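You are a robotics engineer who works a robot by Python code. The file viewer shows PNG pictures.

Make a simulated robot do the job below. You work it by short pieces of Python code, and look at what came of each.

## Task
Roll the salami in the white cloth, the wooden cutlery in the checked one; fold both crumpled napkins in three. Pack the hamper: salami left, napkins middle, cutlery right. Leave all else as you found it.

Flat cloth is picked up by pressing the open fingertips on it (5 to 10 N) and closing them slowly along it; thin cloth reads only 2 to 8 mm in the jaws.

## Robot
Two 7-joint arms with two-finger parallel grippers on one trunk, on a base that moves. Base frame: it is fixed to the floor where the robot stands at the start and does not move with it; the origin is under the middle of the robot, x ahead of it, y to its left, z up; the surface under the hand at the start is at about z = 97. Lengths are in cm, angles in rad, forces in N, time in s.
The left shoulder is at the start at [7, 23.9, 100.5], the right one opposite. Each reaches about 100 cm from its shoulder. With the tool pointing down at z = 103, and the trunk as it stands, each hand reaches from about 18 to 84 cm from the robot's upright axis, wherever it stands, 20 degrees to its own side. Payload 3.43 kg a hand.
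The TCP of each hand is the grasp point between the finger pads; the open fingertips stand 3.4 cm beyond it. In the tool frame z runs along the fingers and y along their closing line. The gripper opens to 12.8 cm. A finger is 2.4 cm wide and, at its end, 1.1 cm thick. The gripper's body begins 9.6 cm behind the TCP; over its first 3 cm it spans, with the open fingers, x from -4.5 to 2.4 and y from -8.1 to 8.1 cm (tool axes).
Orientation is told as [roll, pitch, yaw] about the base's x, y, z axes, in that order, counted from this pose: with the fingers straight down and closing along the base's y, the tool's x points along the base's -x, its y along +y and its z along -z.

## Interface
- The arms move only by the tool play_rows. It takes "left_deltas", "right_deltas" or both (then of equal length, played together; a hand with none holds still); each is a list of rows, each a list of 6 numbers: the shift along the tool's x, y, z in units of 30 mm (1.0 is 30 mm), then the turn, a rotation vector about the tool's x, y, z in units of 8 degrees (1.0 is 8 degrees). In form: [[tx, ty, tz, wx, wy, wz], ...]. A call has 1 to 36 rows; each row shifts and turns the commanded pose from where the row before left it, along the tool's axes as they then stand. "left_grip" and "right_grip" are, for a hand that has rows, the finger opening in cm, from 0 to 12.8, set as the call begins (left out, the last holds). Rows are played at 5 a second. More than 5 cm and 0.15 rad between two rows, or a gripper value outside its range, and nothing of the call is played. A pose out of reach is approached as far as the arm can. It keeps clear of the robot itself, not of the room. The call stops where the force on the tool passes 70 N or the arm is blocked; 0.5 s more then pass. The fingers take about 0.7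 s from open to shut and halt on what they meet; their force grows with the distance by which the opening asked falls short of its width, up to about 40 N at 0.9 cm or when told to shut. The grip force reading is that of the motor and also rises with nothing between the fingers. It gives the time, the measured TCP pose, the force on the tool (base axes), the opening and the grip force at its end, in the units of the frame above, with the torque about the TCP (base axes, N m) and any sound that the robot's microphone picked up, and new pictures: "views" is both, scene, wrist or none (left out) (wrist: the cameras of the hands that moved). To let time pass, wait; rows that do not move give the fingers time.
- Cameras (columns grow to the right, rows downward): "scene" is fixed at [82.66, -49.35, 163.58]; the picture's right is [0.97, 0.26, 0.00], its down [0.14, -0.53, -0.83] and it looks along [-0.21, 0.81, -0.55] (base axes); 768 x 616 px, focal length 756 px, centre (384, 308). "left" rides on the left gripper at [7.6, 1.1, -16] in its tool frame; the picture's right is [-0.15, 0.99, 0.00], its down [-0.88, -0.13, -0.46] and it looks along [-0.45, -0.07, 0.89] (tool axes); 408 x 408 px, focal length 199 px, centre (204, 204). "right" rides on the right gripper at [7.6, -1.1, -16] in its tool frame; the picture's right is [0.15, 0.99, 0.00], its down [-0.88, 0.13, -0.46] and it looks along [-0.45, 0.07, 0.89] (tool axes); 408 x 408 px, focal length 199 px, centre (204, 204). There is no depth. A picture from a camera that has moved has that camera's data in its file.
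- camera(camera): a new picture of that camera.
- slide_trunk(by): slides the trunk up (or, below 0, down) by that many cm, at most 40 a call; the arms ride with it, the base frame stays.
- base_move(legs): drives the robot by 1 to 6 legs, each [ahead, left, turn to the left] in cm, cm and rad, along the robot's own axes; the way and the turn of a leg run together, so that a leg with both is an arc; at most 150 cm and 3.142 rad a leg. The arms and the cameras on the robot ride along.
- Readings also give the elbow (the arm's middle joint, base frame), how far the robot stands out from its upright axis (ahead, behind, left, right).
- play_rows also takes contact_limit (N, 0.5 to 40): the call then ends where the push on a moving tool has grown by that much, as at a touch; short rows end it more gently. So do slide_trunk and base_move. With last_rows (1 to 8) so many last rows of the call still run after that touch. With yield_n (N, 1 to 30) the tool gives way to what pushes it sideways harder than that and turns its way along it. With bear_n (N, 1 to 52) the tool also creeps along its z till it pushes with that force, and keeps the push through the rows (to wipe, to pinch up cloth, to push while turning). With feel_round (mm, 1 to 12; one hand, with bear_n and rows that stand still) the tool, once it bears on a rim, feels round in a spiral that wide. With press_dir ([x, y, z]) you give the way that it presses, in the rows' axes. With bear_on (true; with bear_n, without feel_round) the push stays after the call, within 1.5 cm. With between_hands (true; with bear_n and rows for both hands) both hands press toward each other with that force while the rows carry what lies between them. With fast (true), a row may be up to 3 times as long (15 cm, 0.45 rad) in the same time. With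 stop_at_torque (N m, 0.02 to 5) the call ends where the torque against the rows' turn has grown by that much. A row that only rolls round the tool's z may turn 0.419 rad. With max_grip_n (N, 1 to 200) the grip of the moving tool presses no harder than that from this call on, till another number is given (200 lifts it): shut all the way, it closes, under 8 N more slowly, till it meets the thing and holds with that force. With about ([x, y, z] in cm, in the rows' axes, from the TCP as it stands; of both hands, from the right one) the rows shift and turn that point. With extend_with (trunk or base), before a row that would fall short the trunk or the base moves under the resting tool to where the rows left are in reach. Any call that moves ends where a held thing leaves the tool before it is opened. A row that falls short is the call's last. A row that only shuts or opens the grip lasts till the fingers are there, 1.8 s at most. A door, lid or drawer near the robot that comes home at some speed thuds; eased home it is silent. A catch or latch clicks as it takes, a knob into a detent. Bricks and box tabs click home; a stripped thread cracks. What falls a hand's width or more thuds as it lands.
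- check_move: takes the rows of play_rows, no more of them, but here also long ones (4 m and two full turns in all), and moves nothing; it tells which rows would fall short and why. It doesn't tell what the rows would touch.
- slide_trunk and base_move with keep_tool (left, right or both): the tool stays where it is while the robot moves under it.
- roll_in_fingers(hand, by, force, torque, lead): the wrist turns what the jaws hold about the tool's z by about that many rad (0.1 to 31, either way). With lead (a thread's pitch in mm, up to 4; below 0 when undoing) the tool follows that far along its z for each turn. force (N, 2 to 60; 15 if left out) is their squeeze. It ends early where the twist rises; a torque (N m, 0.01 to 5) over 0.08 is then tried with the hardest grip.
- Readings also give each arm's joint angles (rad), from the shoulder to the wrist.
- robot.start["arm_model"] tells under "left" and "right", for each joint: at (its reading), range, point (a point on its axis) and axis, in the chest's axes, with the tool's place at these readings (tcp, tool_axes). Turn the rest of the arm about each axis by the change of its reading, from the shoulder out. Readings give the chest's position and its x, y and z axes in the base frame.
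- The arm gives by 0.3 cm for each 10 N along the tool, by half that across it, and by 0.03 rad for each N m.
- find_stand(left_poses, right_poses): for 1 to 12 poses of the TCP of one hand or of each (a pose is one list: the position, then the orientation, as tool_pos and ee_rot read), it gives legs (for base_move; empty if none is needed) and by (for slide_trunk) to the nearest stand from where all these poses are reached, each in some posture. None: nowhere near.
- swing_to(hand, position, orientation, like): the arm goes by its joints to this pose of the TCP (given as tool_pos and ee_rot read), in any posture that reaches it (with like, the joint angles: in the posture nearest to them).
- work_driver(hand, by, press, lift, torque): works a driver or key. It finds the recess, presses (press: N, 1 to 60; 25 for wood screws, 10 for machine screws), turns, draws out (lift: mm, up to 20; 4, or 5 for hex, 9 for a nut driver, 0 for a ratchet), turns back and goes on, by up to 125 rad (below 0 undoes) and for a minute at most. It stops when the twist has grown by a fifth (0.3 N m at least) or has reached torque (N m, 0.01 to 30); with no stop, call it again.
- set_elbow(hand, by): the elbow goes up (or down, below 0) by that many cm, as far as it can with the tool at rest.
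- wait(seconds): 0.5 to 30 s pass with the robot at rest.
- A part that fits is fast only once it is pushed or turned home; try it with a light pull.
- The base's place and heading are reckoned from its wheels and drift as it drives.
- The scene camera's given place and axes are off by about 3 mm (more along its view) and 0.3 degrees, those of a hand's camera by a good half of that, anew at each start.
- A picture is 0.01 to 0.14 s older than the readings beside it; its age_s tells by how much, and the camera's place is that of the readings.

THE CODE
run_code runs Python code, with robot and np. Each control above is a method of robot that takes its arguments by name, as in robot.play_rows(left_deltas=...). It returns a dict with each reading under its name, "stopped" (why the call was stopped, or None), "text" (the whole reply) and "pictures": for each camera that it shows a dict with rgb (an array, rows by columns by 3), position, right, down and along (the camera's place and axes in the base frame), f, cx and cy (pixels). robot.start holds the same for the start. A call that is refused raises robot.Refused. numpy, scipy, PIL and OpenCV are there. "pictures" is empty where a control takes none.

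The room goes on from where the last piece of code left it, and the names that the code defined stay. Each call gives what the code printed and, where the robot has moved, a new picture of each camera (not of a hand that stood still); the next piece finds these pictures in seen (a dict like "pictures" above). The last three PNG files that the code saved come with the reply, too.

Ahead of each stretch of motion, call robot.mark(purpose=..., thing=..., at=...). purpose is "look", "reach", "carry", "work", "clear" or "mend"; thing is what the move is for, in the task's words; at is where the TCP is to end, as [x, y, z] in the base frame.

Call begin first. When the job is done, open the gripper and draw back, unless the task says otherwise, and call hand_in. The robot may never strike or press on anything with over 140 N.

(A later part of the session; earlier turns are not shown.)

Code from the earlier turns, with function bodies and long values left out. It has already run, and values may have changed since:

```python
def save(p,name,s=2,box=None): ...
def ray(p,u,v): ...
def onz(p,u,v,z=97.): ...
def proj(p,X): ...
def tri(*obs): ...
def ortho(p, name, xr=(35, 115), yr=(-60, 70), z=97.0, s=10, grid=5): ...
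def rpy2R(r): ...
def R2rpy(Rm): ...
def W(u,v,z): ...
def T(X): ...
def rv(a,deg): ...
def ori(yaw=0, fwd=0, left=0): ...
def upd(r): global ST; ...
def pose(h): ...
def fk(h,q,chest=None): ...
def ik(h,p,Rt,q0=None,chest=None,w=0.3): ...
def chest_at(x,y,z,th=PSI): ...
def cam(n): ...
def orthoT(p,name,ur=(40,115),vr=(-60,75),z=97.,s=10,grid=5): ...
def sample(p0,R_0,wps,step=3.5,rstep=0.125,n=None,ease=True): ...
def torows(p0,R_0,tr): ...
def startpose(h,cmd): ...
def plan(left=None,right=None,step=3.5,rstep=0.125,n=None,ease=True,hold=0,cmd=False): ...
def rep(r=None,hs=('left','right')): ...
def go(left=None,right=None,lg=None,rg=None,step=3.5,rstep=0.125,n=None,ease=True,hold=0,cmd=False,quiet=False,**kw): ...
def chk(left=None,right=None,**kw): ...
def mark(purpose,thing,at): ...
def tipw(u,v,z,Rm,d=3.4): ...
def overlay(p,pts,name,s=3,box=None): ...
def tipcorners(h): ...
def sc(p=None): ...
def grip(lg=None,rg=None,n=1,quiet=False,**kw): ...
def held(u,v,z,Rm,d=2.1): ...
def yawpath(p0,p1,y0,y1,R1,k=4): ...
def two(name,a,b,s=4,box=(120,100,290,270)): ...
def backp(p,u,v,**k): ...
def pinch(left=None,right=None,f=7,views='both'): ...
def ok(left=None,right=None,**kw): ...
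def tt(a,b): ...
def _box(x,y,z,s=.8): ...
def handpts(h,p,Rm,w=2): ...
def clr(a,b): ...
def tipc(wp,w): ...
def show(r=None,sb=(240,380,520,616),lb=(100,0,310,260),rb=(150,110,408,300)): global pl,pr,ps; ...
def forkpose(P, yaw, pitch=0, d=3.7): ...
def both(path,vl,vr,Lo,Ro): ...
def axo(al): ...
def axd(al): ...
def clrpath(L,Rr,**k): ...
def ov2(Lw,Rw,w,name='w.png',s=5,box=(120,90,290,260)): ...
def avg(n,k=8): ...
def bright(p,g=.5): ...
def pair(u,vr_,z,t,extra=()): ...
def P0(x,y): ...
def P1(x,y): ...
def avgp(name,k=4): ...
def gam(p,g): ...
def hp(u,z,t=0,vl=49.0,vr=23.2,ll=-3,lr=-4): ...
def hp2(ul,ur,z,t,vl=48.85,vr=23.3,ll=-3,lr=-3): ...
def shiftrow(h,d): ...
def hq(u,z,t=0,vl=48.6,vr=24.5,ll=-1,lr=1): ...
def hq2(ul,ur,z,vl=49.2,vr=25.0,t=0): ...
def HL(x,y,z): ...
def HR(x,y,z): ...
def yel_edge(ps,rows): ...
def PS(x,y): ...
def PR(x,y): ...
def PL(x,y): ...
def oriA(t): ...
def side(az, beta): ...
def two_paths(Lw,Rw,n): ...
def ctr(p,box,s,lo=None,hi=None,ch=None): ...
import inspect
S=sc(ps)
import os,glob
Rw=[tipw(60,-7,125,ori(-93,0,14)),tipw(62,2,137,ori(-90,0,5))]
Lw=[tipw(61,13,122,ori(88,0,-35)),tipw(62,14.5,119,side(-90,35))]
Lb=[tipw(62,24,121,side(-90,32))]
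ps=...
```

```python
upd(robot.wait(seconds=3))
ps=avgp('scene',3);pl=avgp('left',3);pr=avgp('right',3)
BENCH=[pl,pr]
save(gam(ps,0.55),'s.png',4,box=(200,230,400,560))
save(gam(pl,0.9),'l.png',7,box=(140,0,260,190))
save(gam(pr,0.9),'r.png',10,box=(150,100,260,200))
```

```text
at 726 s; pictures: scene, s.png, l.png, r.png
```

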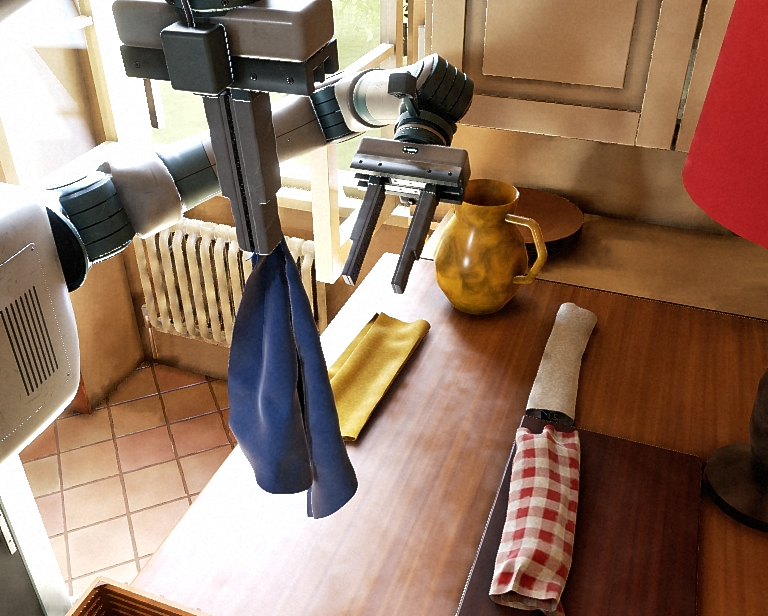

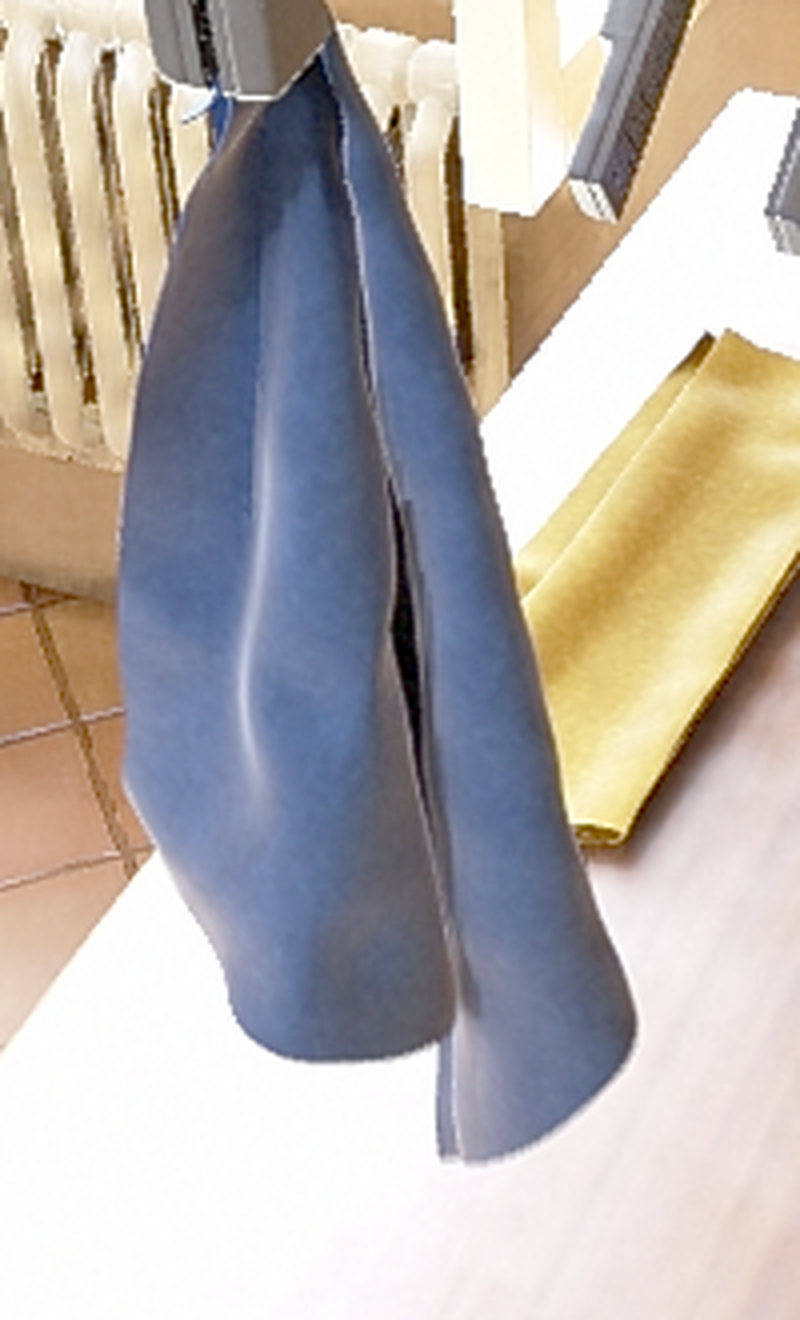

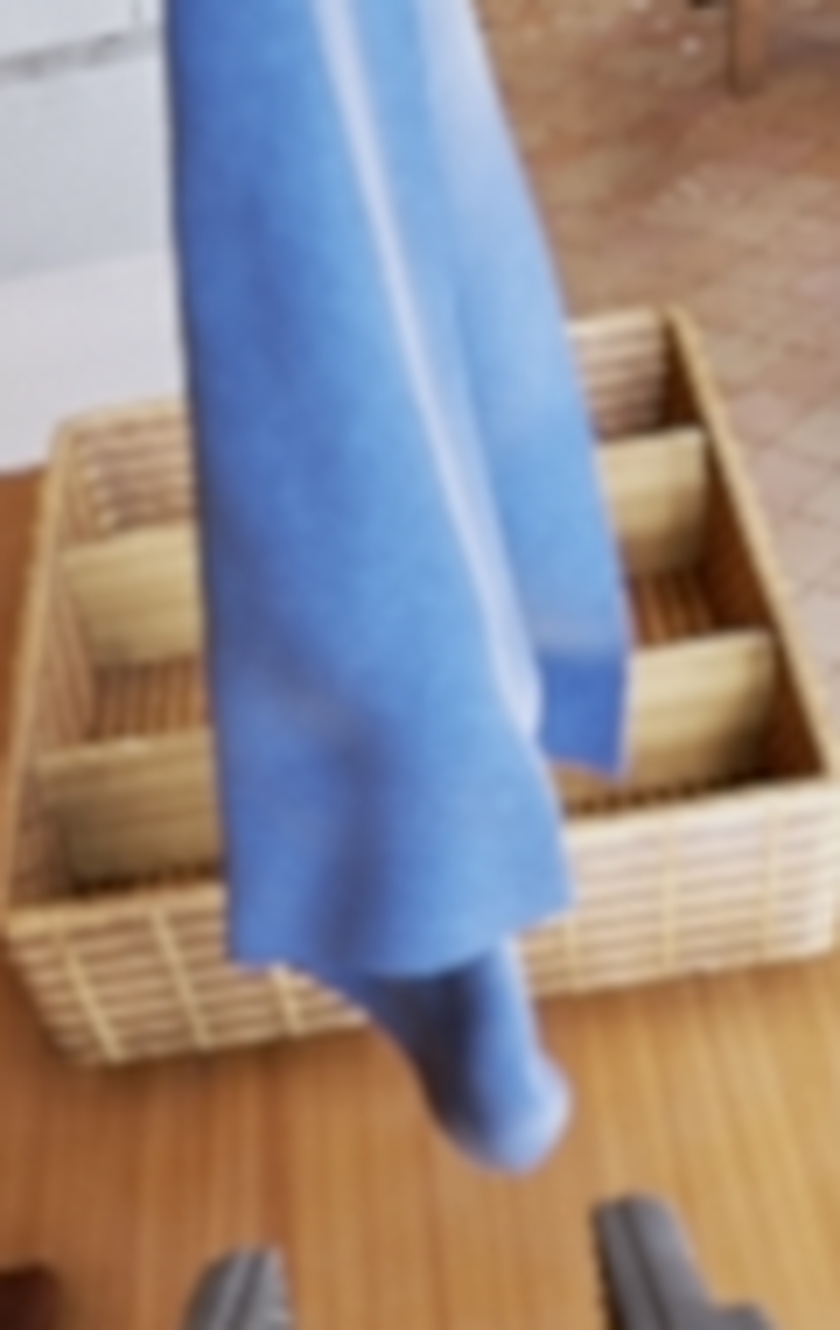

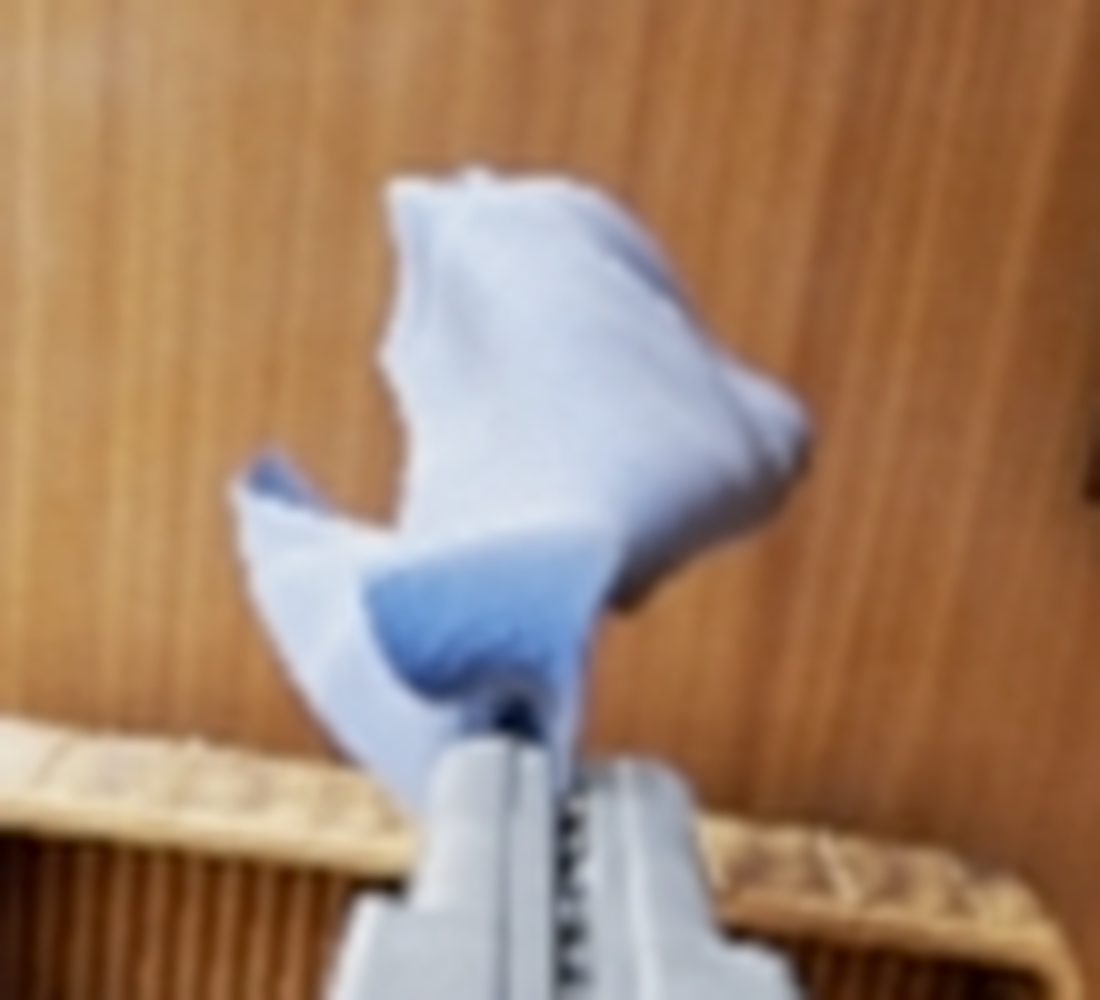

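```python
print('B',tt((pl,222.1,129.3),(pr,189,118.2)))
print('D',tt((pl,228.9,110.7),(pr,176.8,145.5)))
print('C',tt((pl,212.9,167.1),(pr,197.7,117)))
print('fold',tt((pl,173,137),(pr,230.5,143)), tt((pl,173,137),(sc(ps),358.5,487)))
print('Dkink',tt((pl,229.5,89),(pr,173.5,149)))
def bluemask(p):
    a=p['rgb'].astype(int);return (a[...,2]>a[...,0]+25)&(a[...,2]>a[...,1]+5)
for i in range(10):
    p=cam('scene');m=bluemask(p)[400:560,200:400];ys,xs=np.nonzero(m);print(round(xs.mean(),1),round(ys.mean(),1),ys.max(),xs.max(),p.get('age_s'))
```

```text
B (array([ 58.4 ,   8.47, 114.81]), 0.09)
D (array([ 56.48,   2.95, 114.2 ]), 0.09)
C (array([ 60.36,   9.17, 106.44]), 0.51)
fold (array([ 67.76,   4.9 , 111.87]), 0.04) (array([ 68.12,   4.46, 111.44]), 0.22)
Dkink (array([ 56.28,   2.65, 118.05]), 0.07)
89.7 45.5 115 151 0.074
89.7 45.5 115 151 0.074
89.8 45.6 115 151 0.074
89.8 45.5 115 151 0.074
89.8 45.6 115 151 0.074
89.7 45.4 115 151 0.074
89.7 45.6 115 150 0.074
89.7 45.5 115 150 0.074
89.8 45.5 115 151 0.074
89.7 45.5 115 151 0.074
at 726 s; pictures: none, as the robot has not moved
```

```python
Rw=[tipw(61,2,137,ori(-180,5,0))]
Lw=[tipw(67.3,14.5,116.5,side(-90,8))]
Lg=[tipw(67.3,4,115.5,side(-90,8))]
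if ok(Lw+Lg,Rw):
    mark('reach','blue napkin',Lg[-1][0])
    go(Lw,Rw,lg=2.8,n=15,hold=6)
    ps=avgp('scene',3);pl=avgp('left',3);pr=avgp('right',3)
    save(gam(ps,0.55),'s.png',3,box=(180,200,460,560))
    save(gam(pl,0.9),'l.png',5,box=(110,0,300,240))
    save(gam(pr,0.9),'r.png',9,box=(130,80,270,200))
```

```text
rows 21 t 729.8
left tcp [ 67.27  17.82 117.02] tip [ 67.24  14.46 116.54] z [-0.01 -0.99 -0.14] F [-0.59 -0.16  2.5 ] w 2.69 gf 0.0 q [ 1.46  0.91 -1.31  1.83 -0.46  0.74 -1.13] elb [50.3, 60.4, 114.5]
right tcp [ 60.74   2.03 140.36] tip [ 61.02   2.01 136.97] z [ 0.08 -0.01 -1.  ] F [-0.44  0.36  0.9 ] w 0.22 gf 19.5 q [ 2.68  0.22 -2.1   1.25 -0.59  1.74  0.83] elb [33.4, -24.6, 154.0]
  > left_mean force: [-0.8, 0.07, 2.41]
  > right_mean force: [-0.34, 0.37, 1.09]
  > left joints allow a turn about the tool's z of: [2.443, -5.061]
  > right joints allow a turn about the tool's z of: [2.443, -4.014]
at 730 s; pictures: scene, right, left, s.png, l.png, r.png
```

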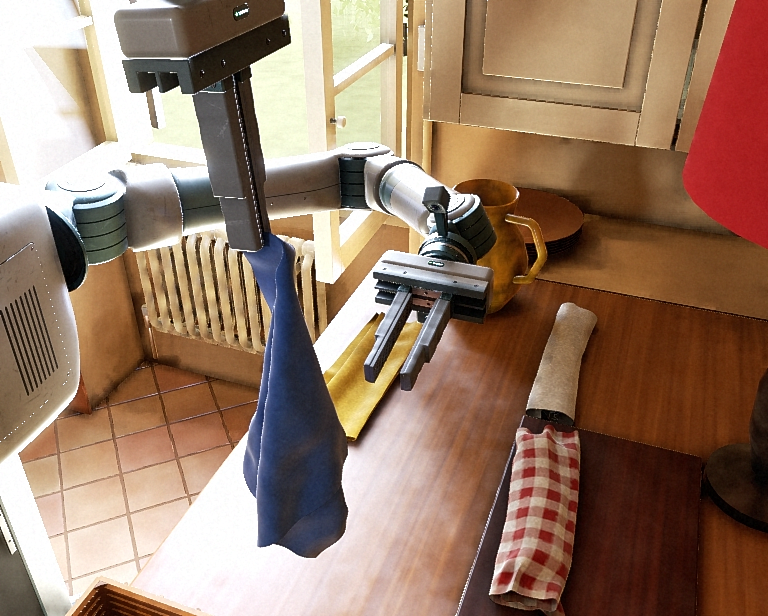

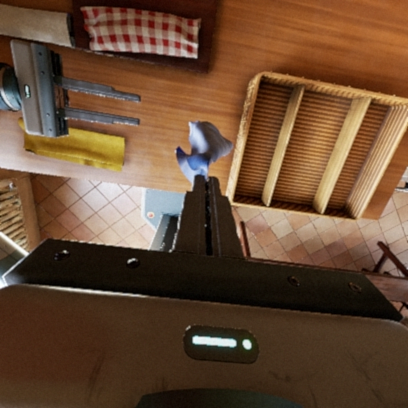

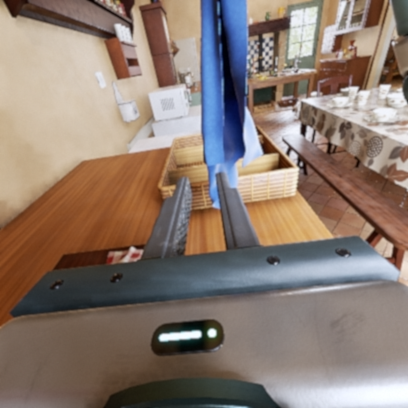

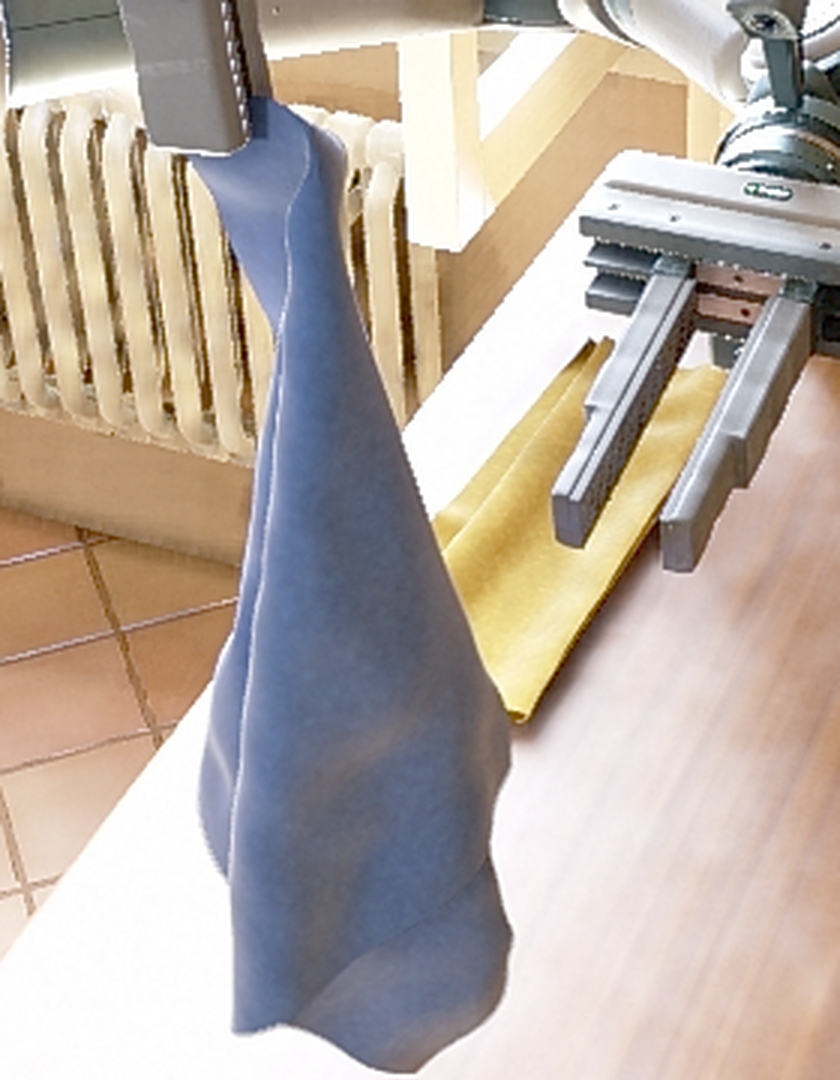

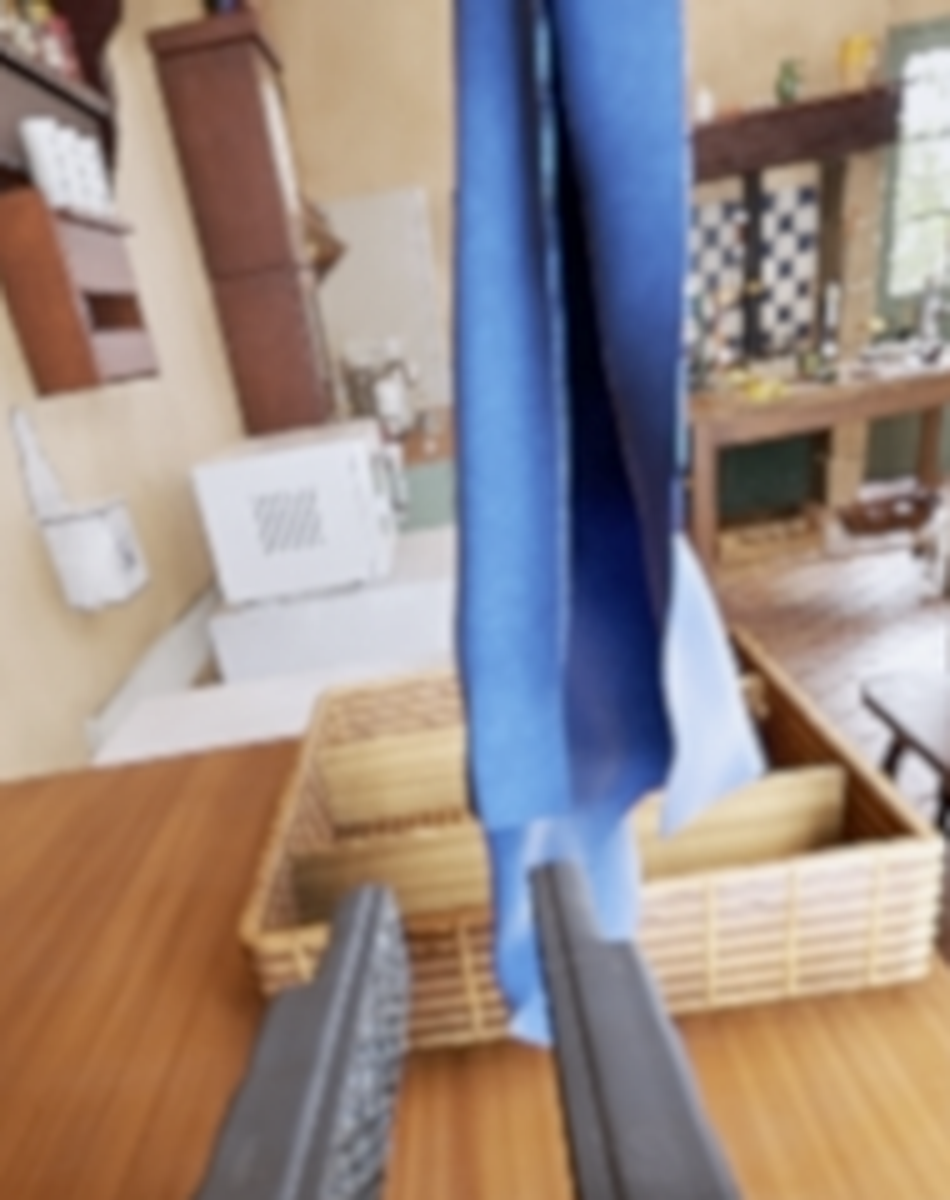

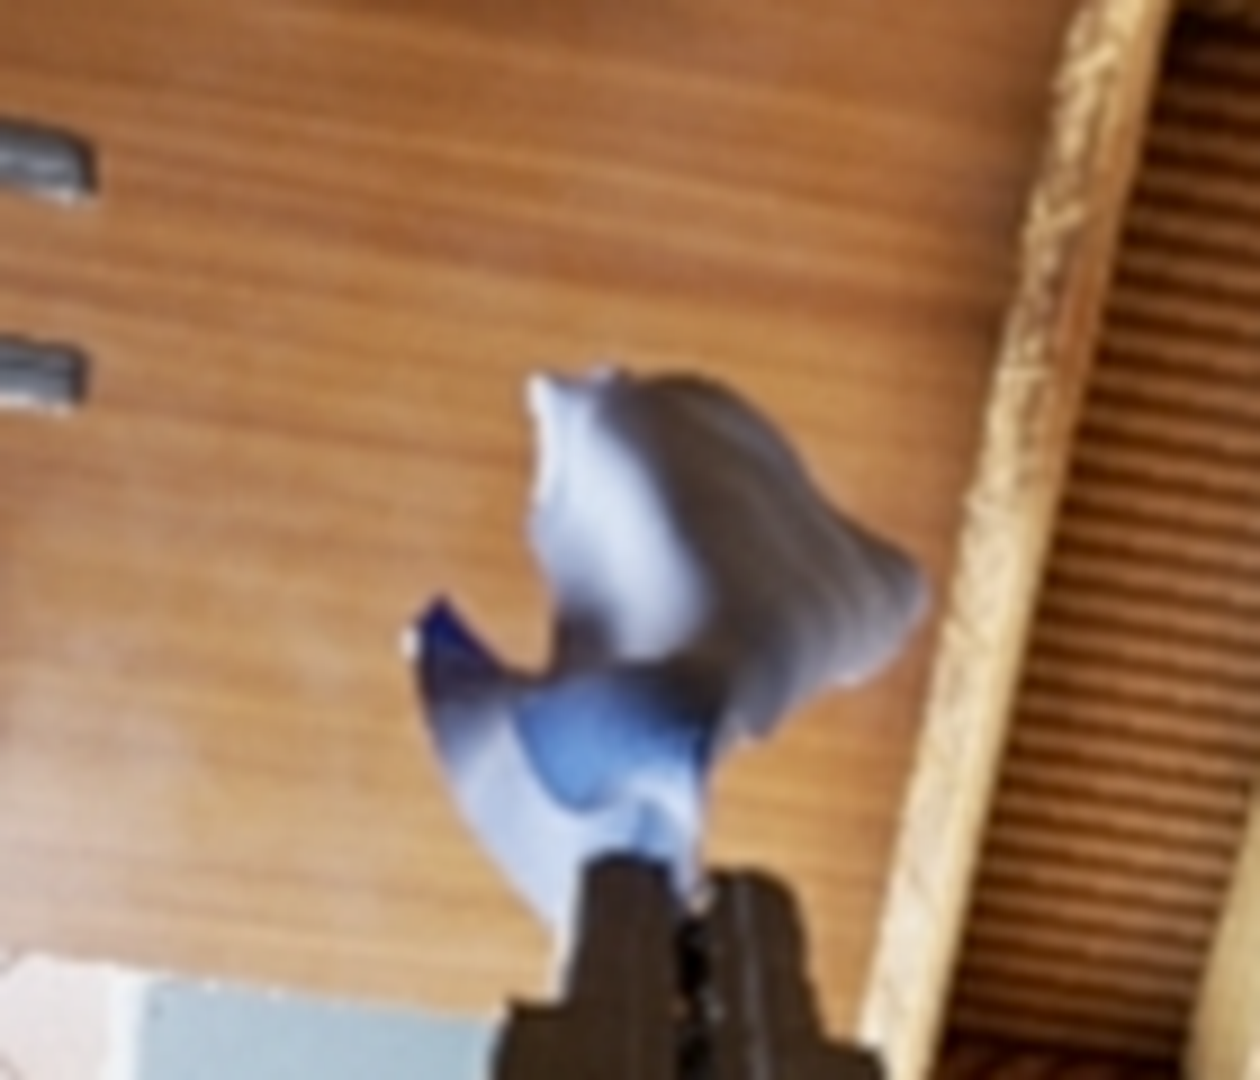

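```python
ps=avgp('scene',5);pl=avgp('left',5);pr=avgp('right',5);S=sc(ps)
save(gam(pl,0.7),'l.png',12,box=(185,90,275,215))
save(gam(ps,0.5),'s.png',9,box=(240,410,370,565))
for nm,l in dict(a=(224,163),b=(207,165.6),c=(243,167),d=(244.4,154),e=(263,155)).items():
    print(nm,'Bright',tt((pl,*l),(pr,189.4,121.7)),'Dright',tt((pl,*l),(pr,179,146.3)),'scene',tt((pl,*l),(S,343.3,486)))
print(tt((pr,189.4,121.7),(S,343.3,486)))
print('kink',tt((pr,189,137),(S,350,452)))
```

```text
a Bright (array([ 65.43,   5.44, 114.56]), 1.15) Dright (array([ 63.05,   6.79, 115.31]), 1.33) scene (array([ 65.74,   3.18, 112.93]), 1.71)
b Bright (array([ 66.69,   5.37, 114.5 ]), 0.11) Dright (array([ 64.27,   6.97, 115.6 ]), 2.51) scene (array([ 67.24,   2.68, 113.17]), 0.4)
c Bright (array([ 64.12,   5.8 , 113.79]), 2.48) Dright (array([ 61.68,   6.91, 114.18]), 0.11) scene (array([ 64.08,   4.53, 111.95]), 2.89)
d Bright (array([ 64.  ,   5.76, 115.72]), 2.63) Dright (array([ 61.66,   6.79, 115.99]), 0.14) scene (array([ 64.1 ,   3.59, 113.4 ]), 3.4)
e Bright (array([ 62.87,   6.31, 115.61]), 3.86) Dright (array([ 60.44,   7.1 , 115.53]), 1.32) scene (array([ 62.67,   4.87, 112.84]), 4.54)
(array([ 66.45,   5.54, 109.85]), 0.11)
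kink (array([ 65.24,   5.71, 113.79]), 1.67)
at 730 s; pictures: l.png, s.png
```

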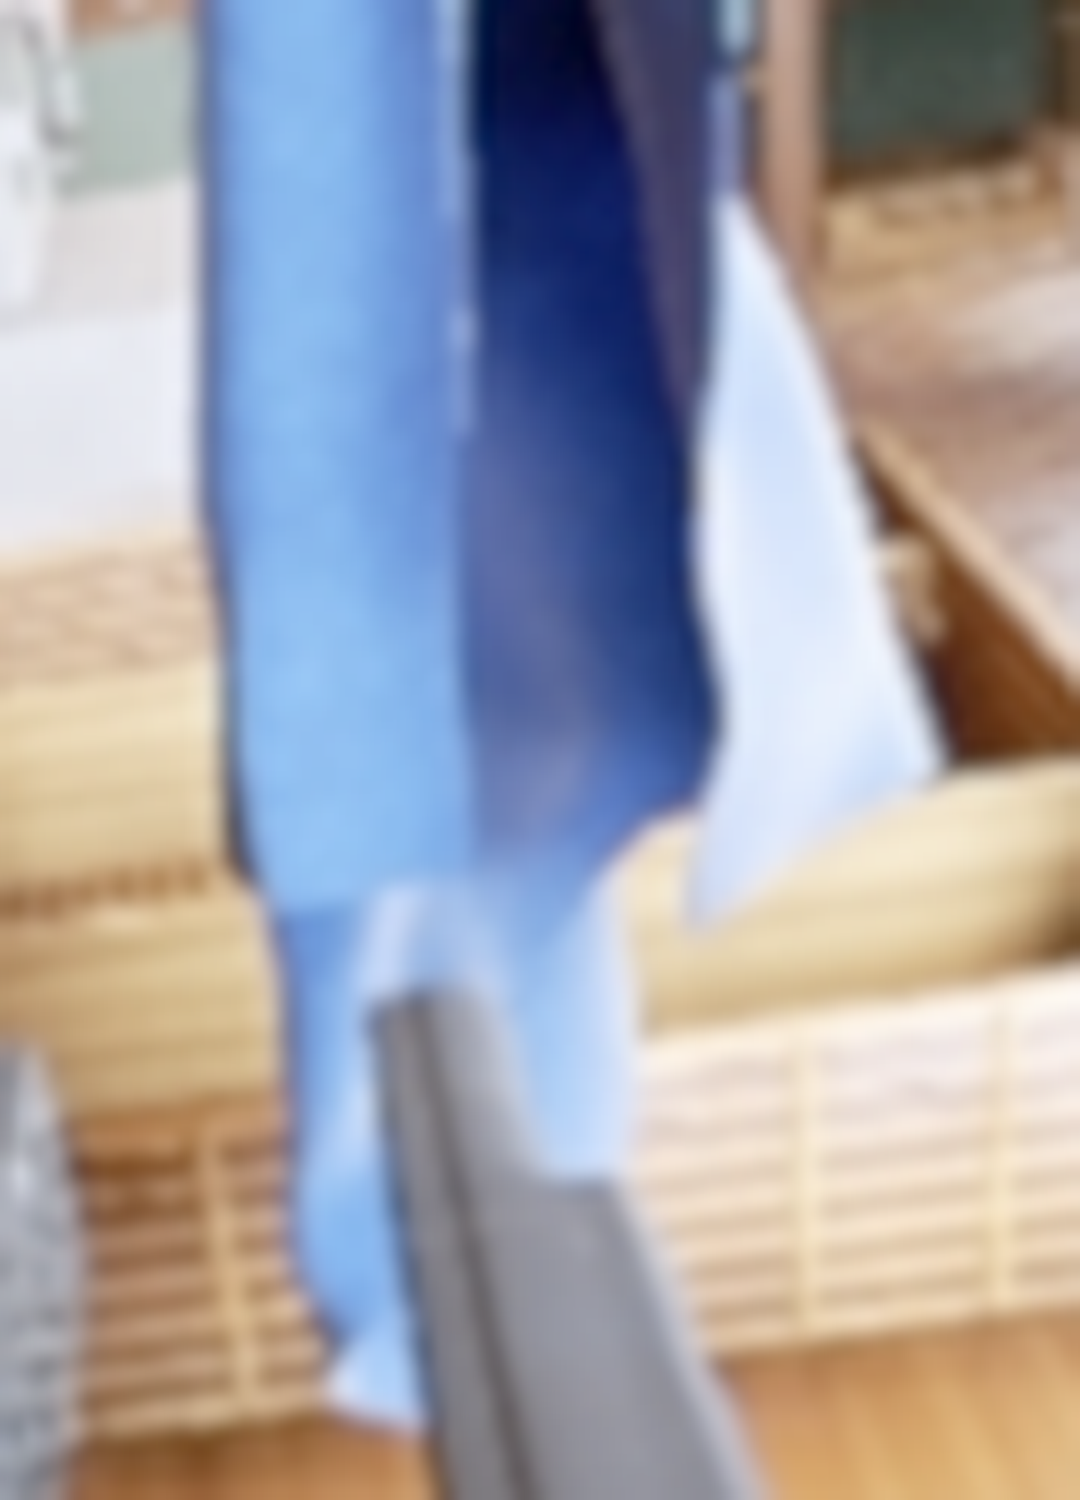

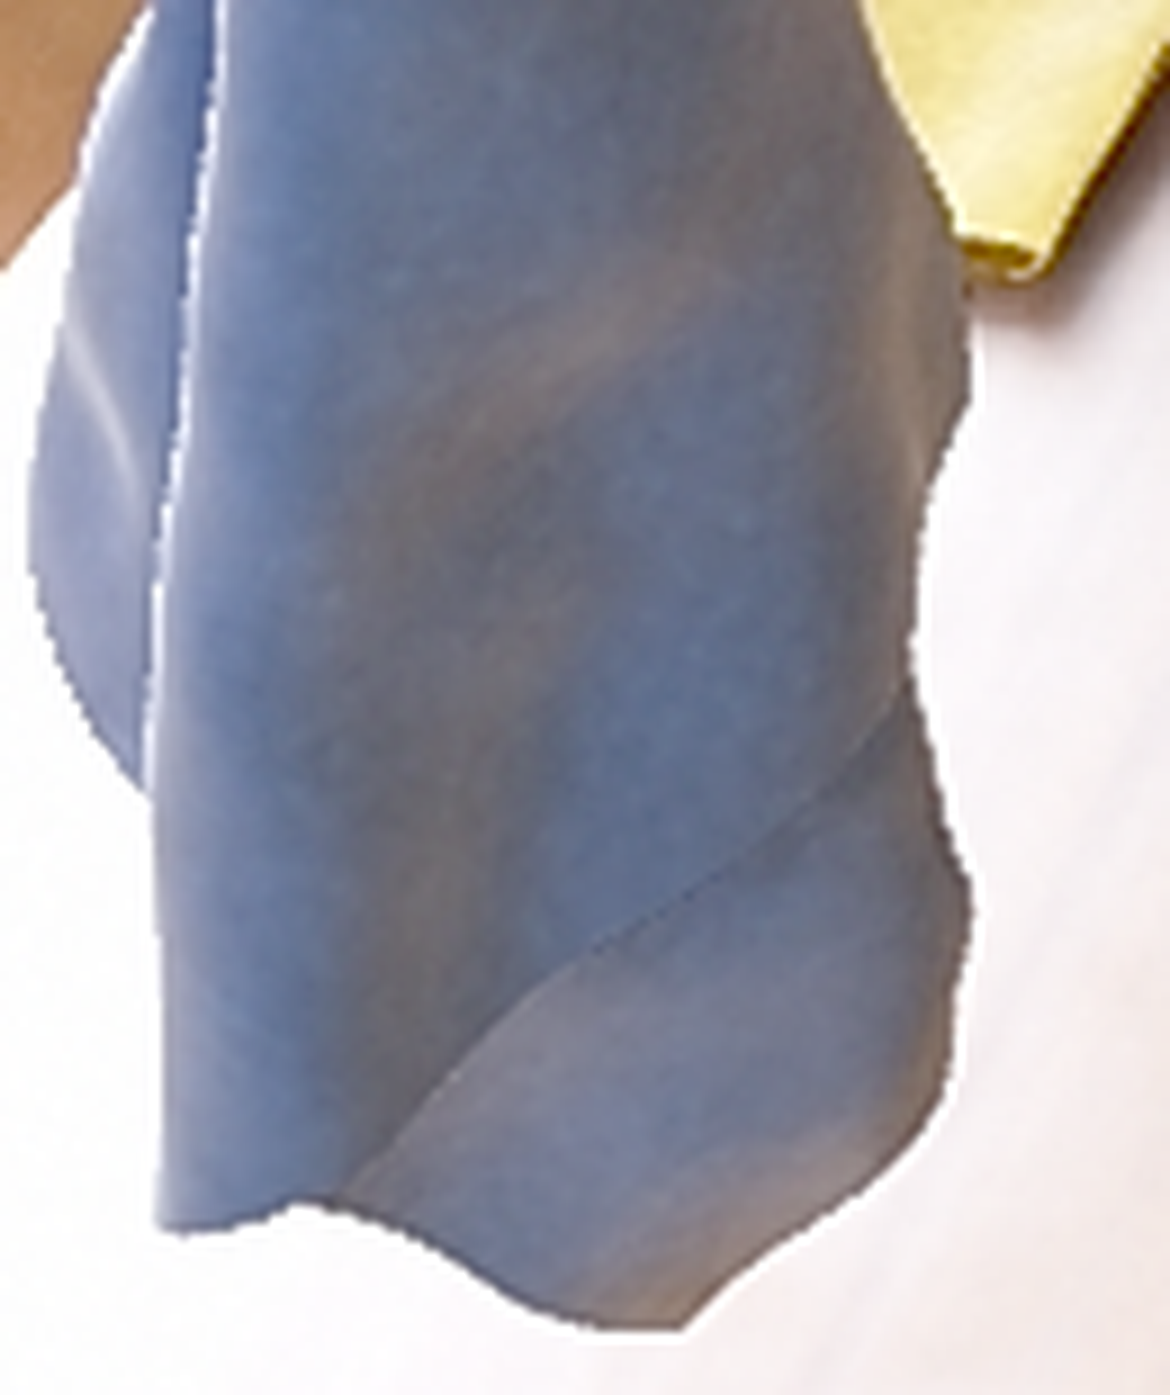

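```python
def epi(pa,xy,pb,ax,vals): return [W(*backp(pa,*xy,**{ax:v})) for v in vals]
print(proj(S,W(66.69,5.37,114.5)),proj(S,W(61.68,6.91,114.18)))
print('scene corner', [ (nm,tt((pl,*l),(S,347.8,454.4))) for nm,l in dict(a=(224,163),b=(208.5,166)).items()], tt((pr,189.4,121.7),(S,347.8,454.4)))
pts=epi(pl,(224,163),pr,'v_',np.arange(2,9.1,1))+epi(pl,(208.5,166),pr,'v_',np.arange(2,9.1,1))+epi(pl,(224,120),pr,'v_',np.arange(2,9.1,1))
overlay(gam(pr,0.7),pts,'r.png',14,box=(165,105,245,185))
overlay(gam(S,0.5),pts,'s.png',7,box=(240,360,380,565))
```

```text
[344.7  452.14] [302.75 430.72]
scene corner [('a', (array([ 65.53,   5.76, 114.21]), 1.31)), ('b', (array([ 66.78,   5.37, 114.34]), 0.21))] (array([ 66.75,   5.46, 114.13]), 0.18)
at 730 s; pictures: r.png, s.png
```

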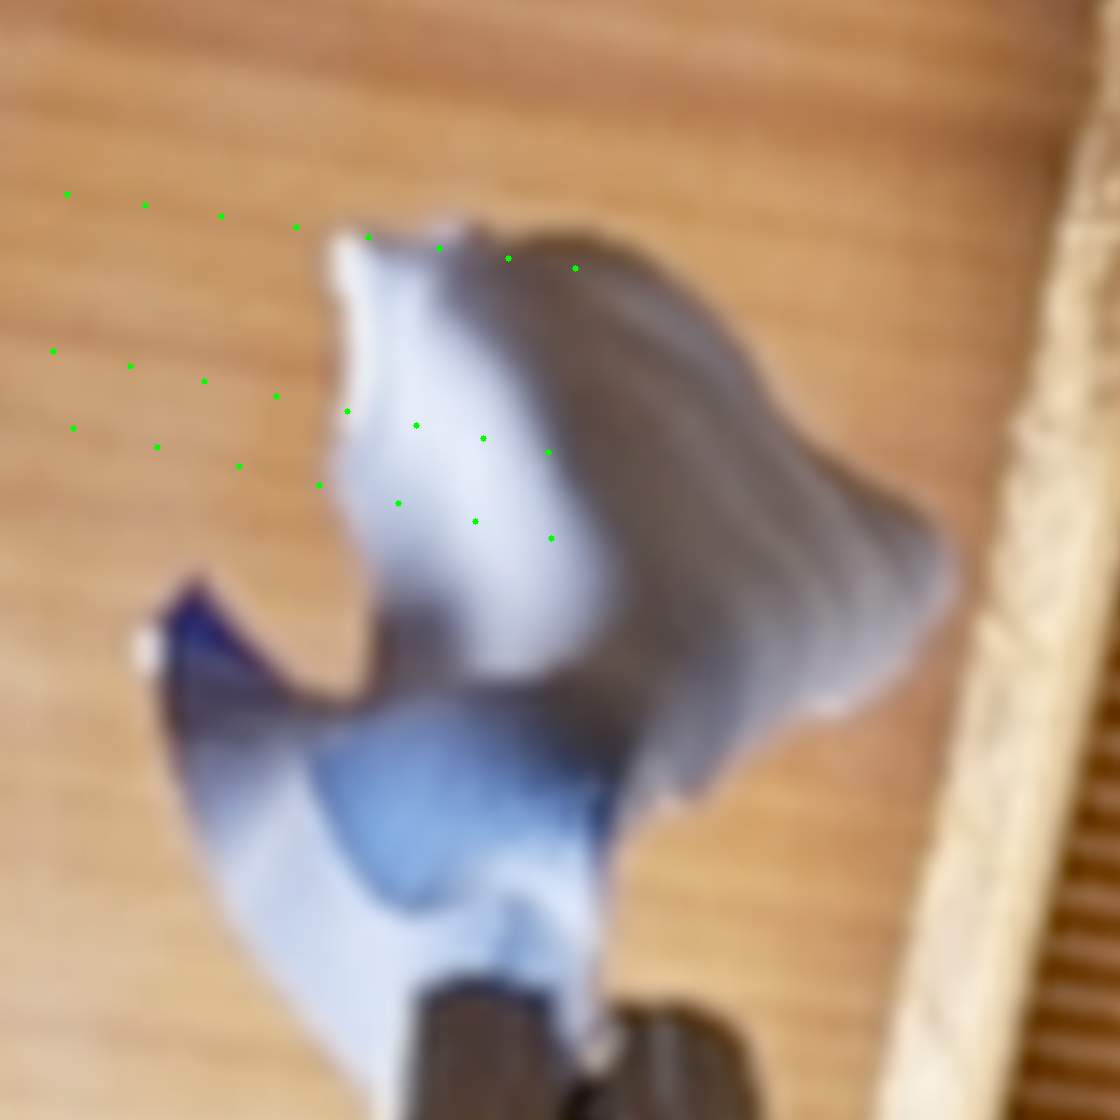

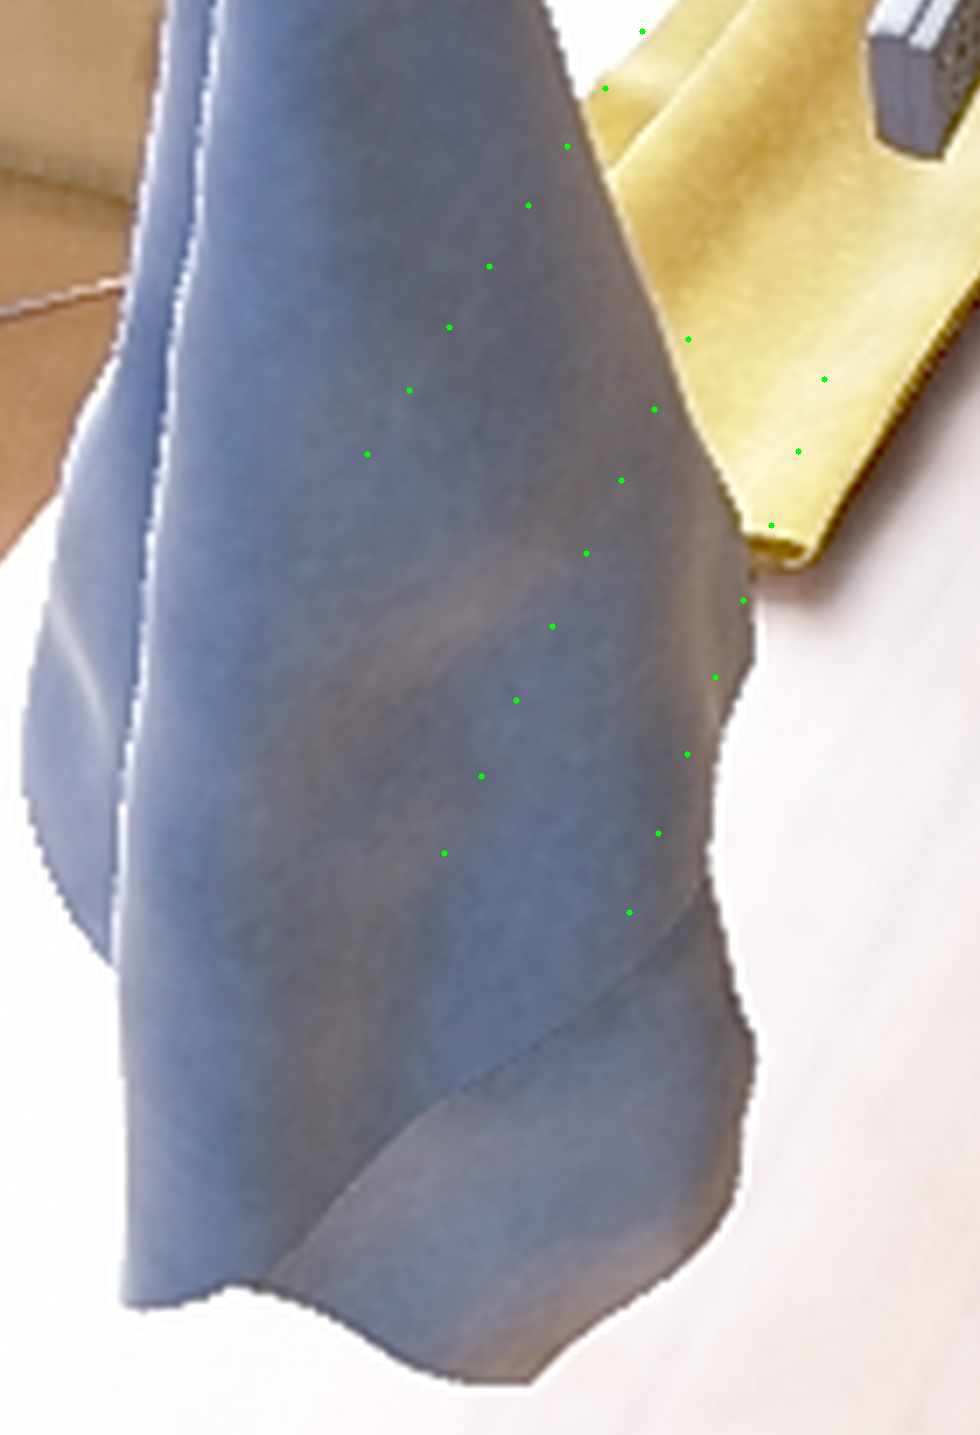

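```python
Lw=[tipw(66.2,9,116.1,side(-90,6)),tipw(66.2,3.7,115.7,side(-90,6))+(2.,)]
mark('reach','blue napkin',Lw[-1][0])
go(Lw,lg=3.6,hold=1)
pl=avgp('left',2);pr=avgp('right',2);ps=avgp('scene',2)
save(gam(pl,0.7),'l.png',8,box=(140,100,290,240))
save(gam(pr,0.7),'r.png',10,box=(140,85,245,185))
save(gam(ps,0.5),'s.png',6,box=(240,380,400,565))
```

```text
rows 7 t 731.8
left tcp [ 66.28   7.07 116.09] tip [ 66.27   3.69 115.75] z [-0.   -0.99 -0.1 ] F [-0.99 -0.2   2.  ] w 3.59 gf 0.1 q [ 1.48  0.73 -1.39  1.89 -0.53  0.48 -1.07] elb [54.8, 54.4, 114.3]
  > left joints allow a turn about the tool's z of: [2.443, -5.411]
at 732 s; pictures: scene, left, l.png, r.png, s.png
```

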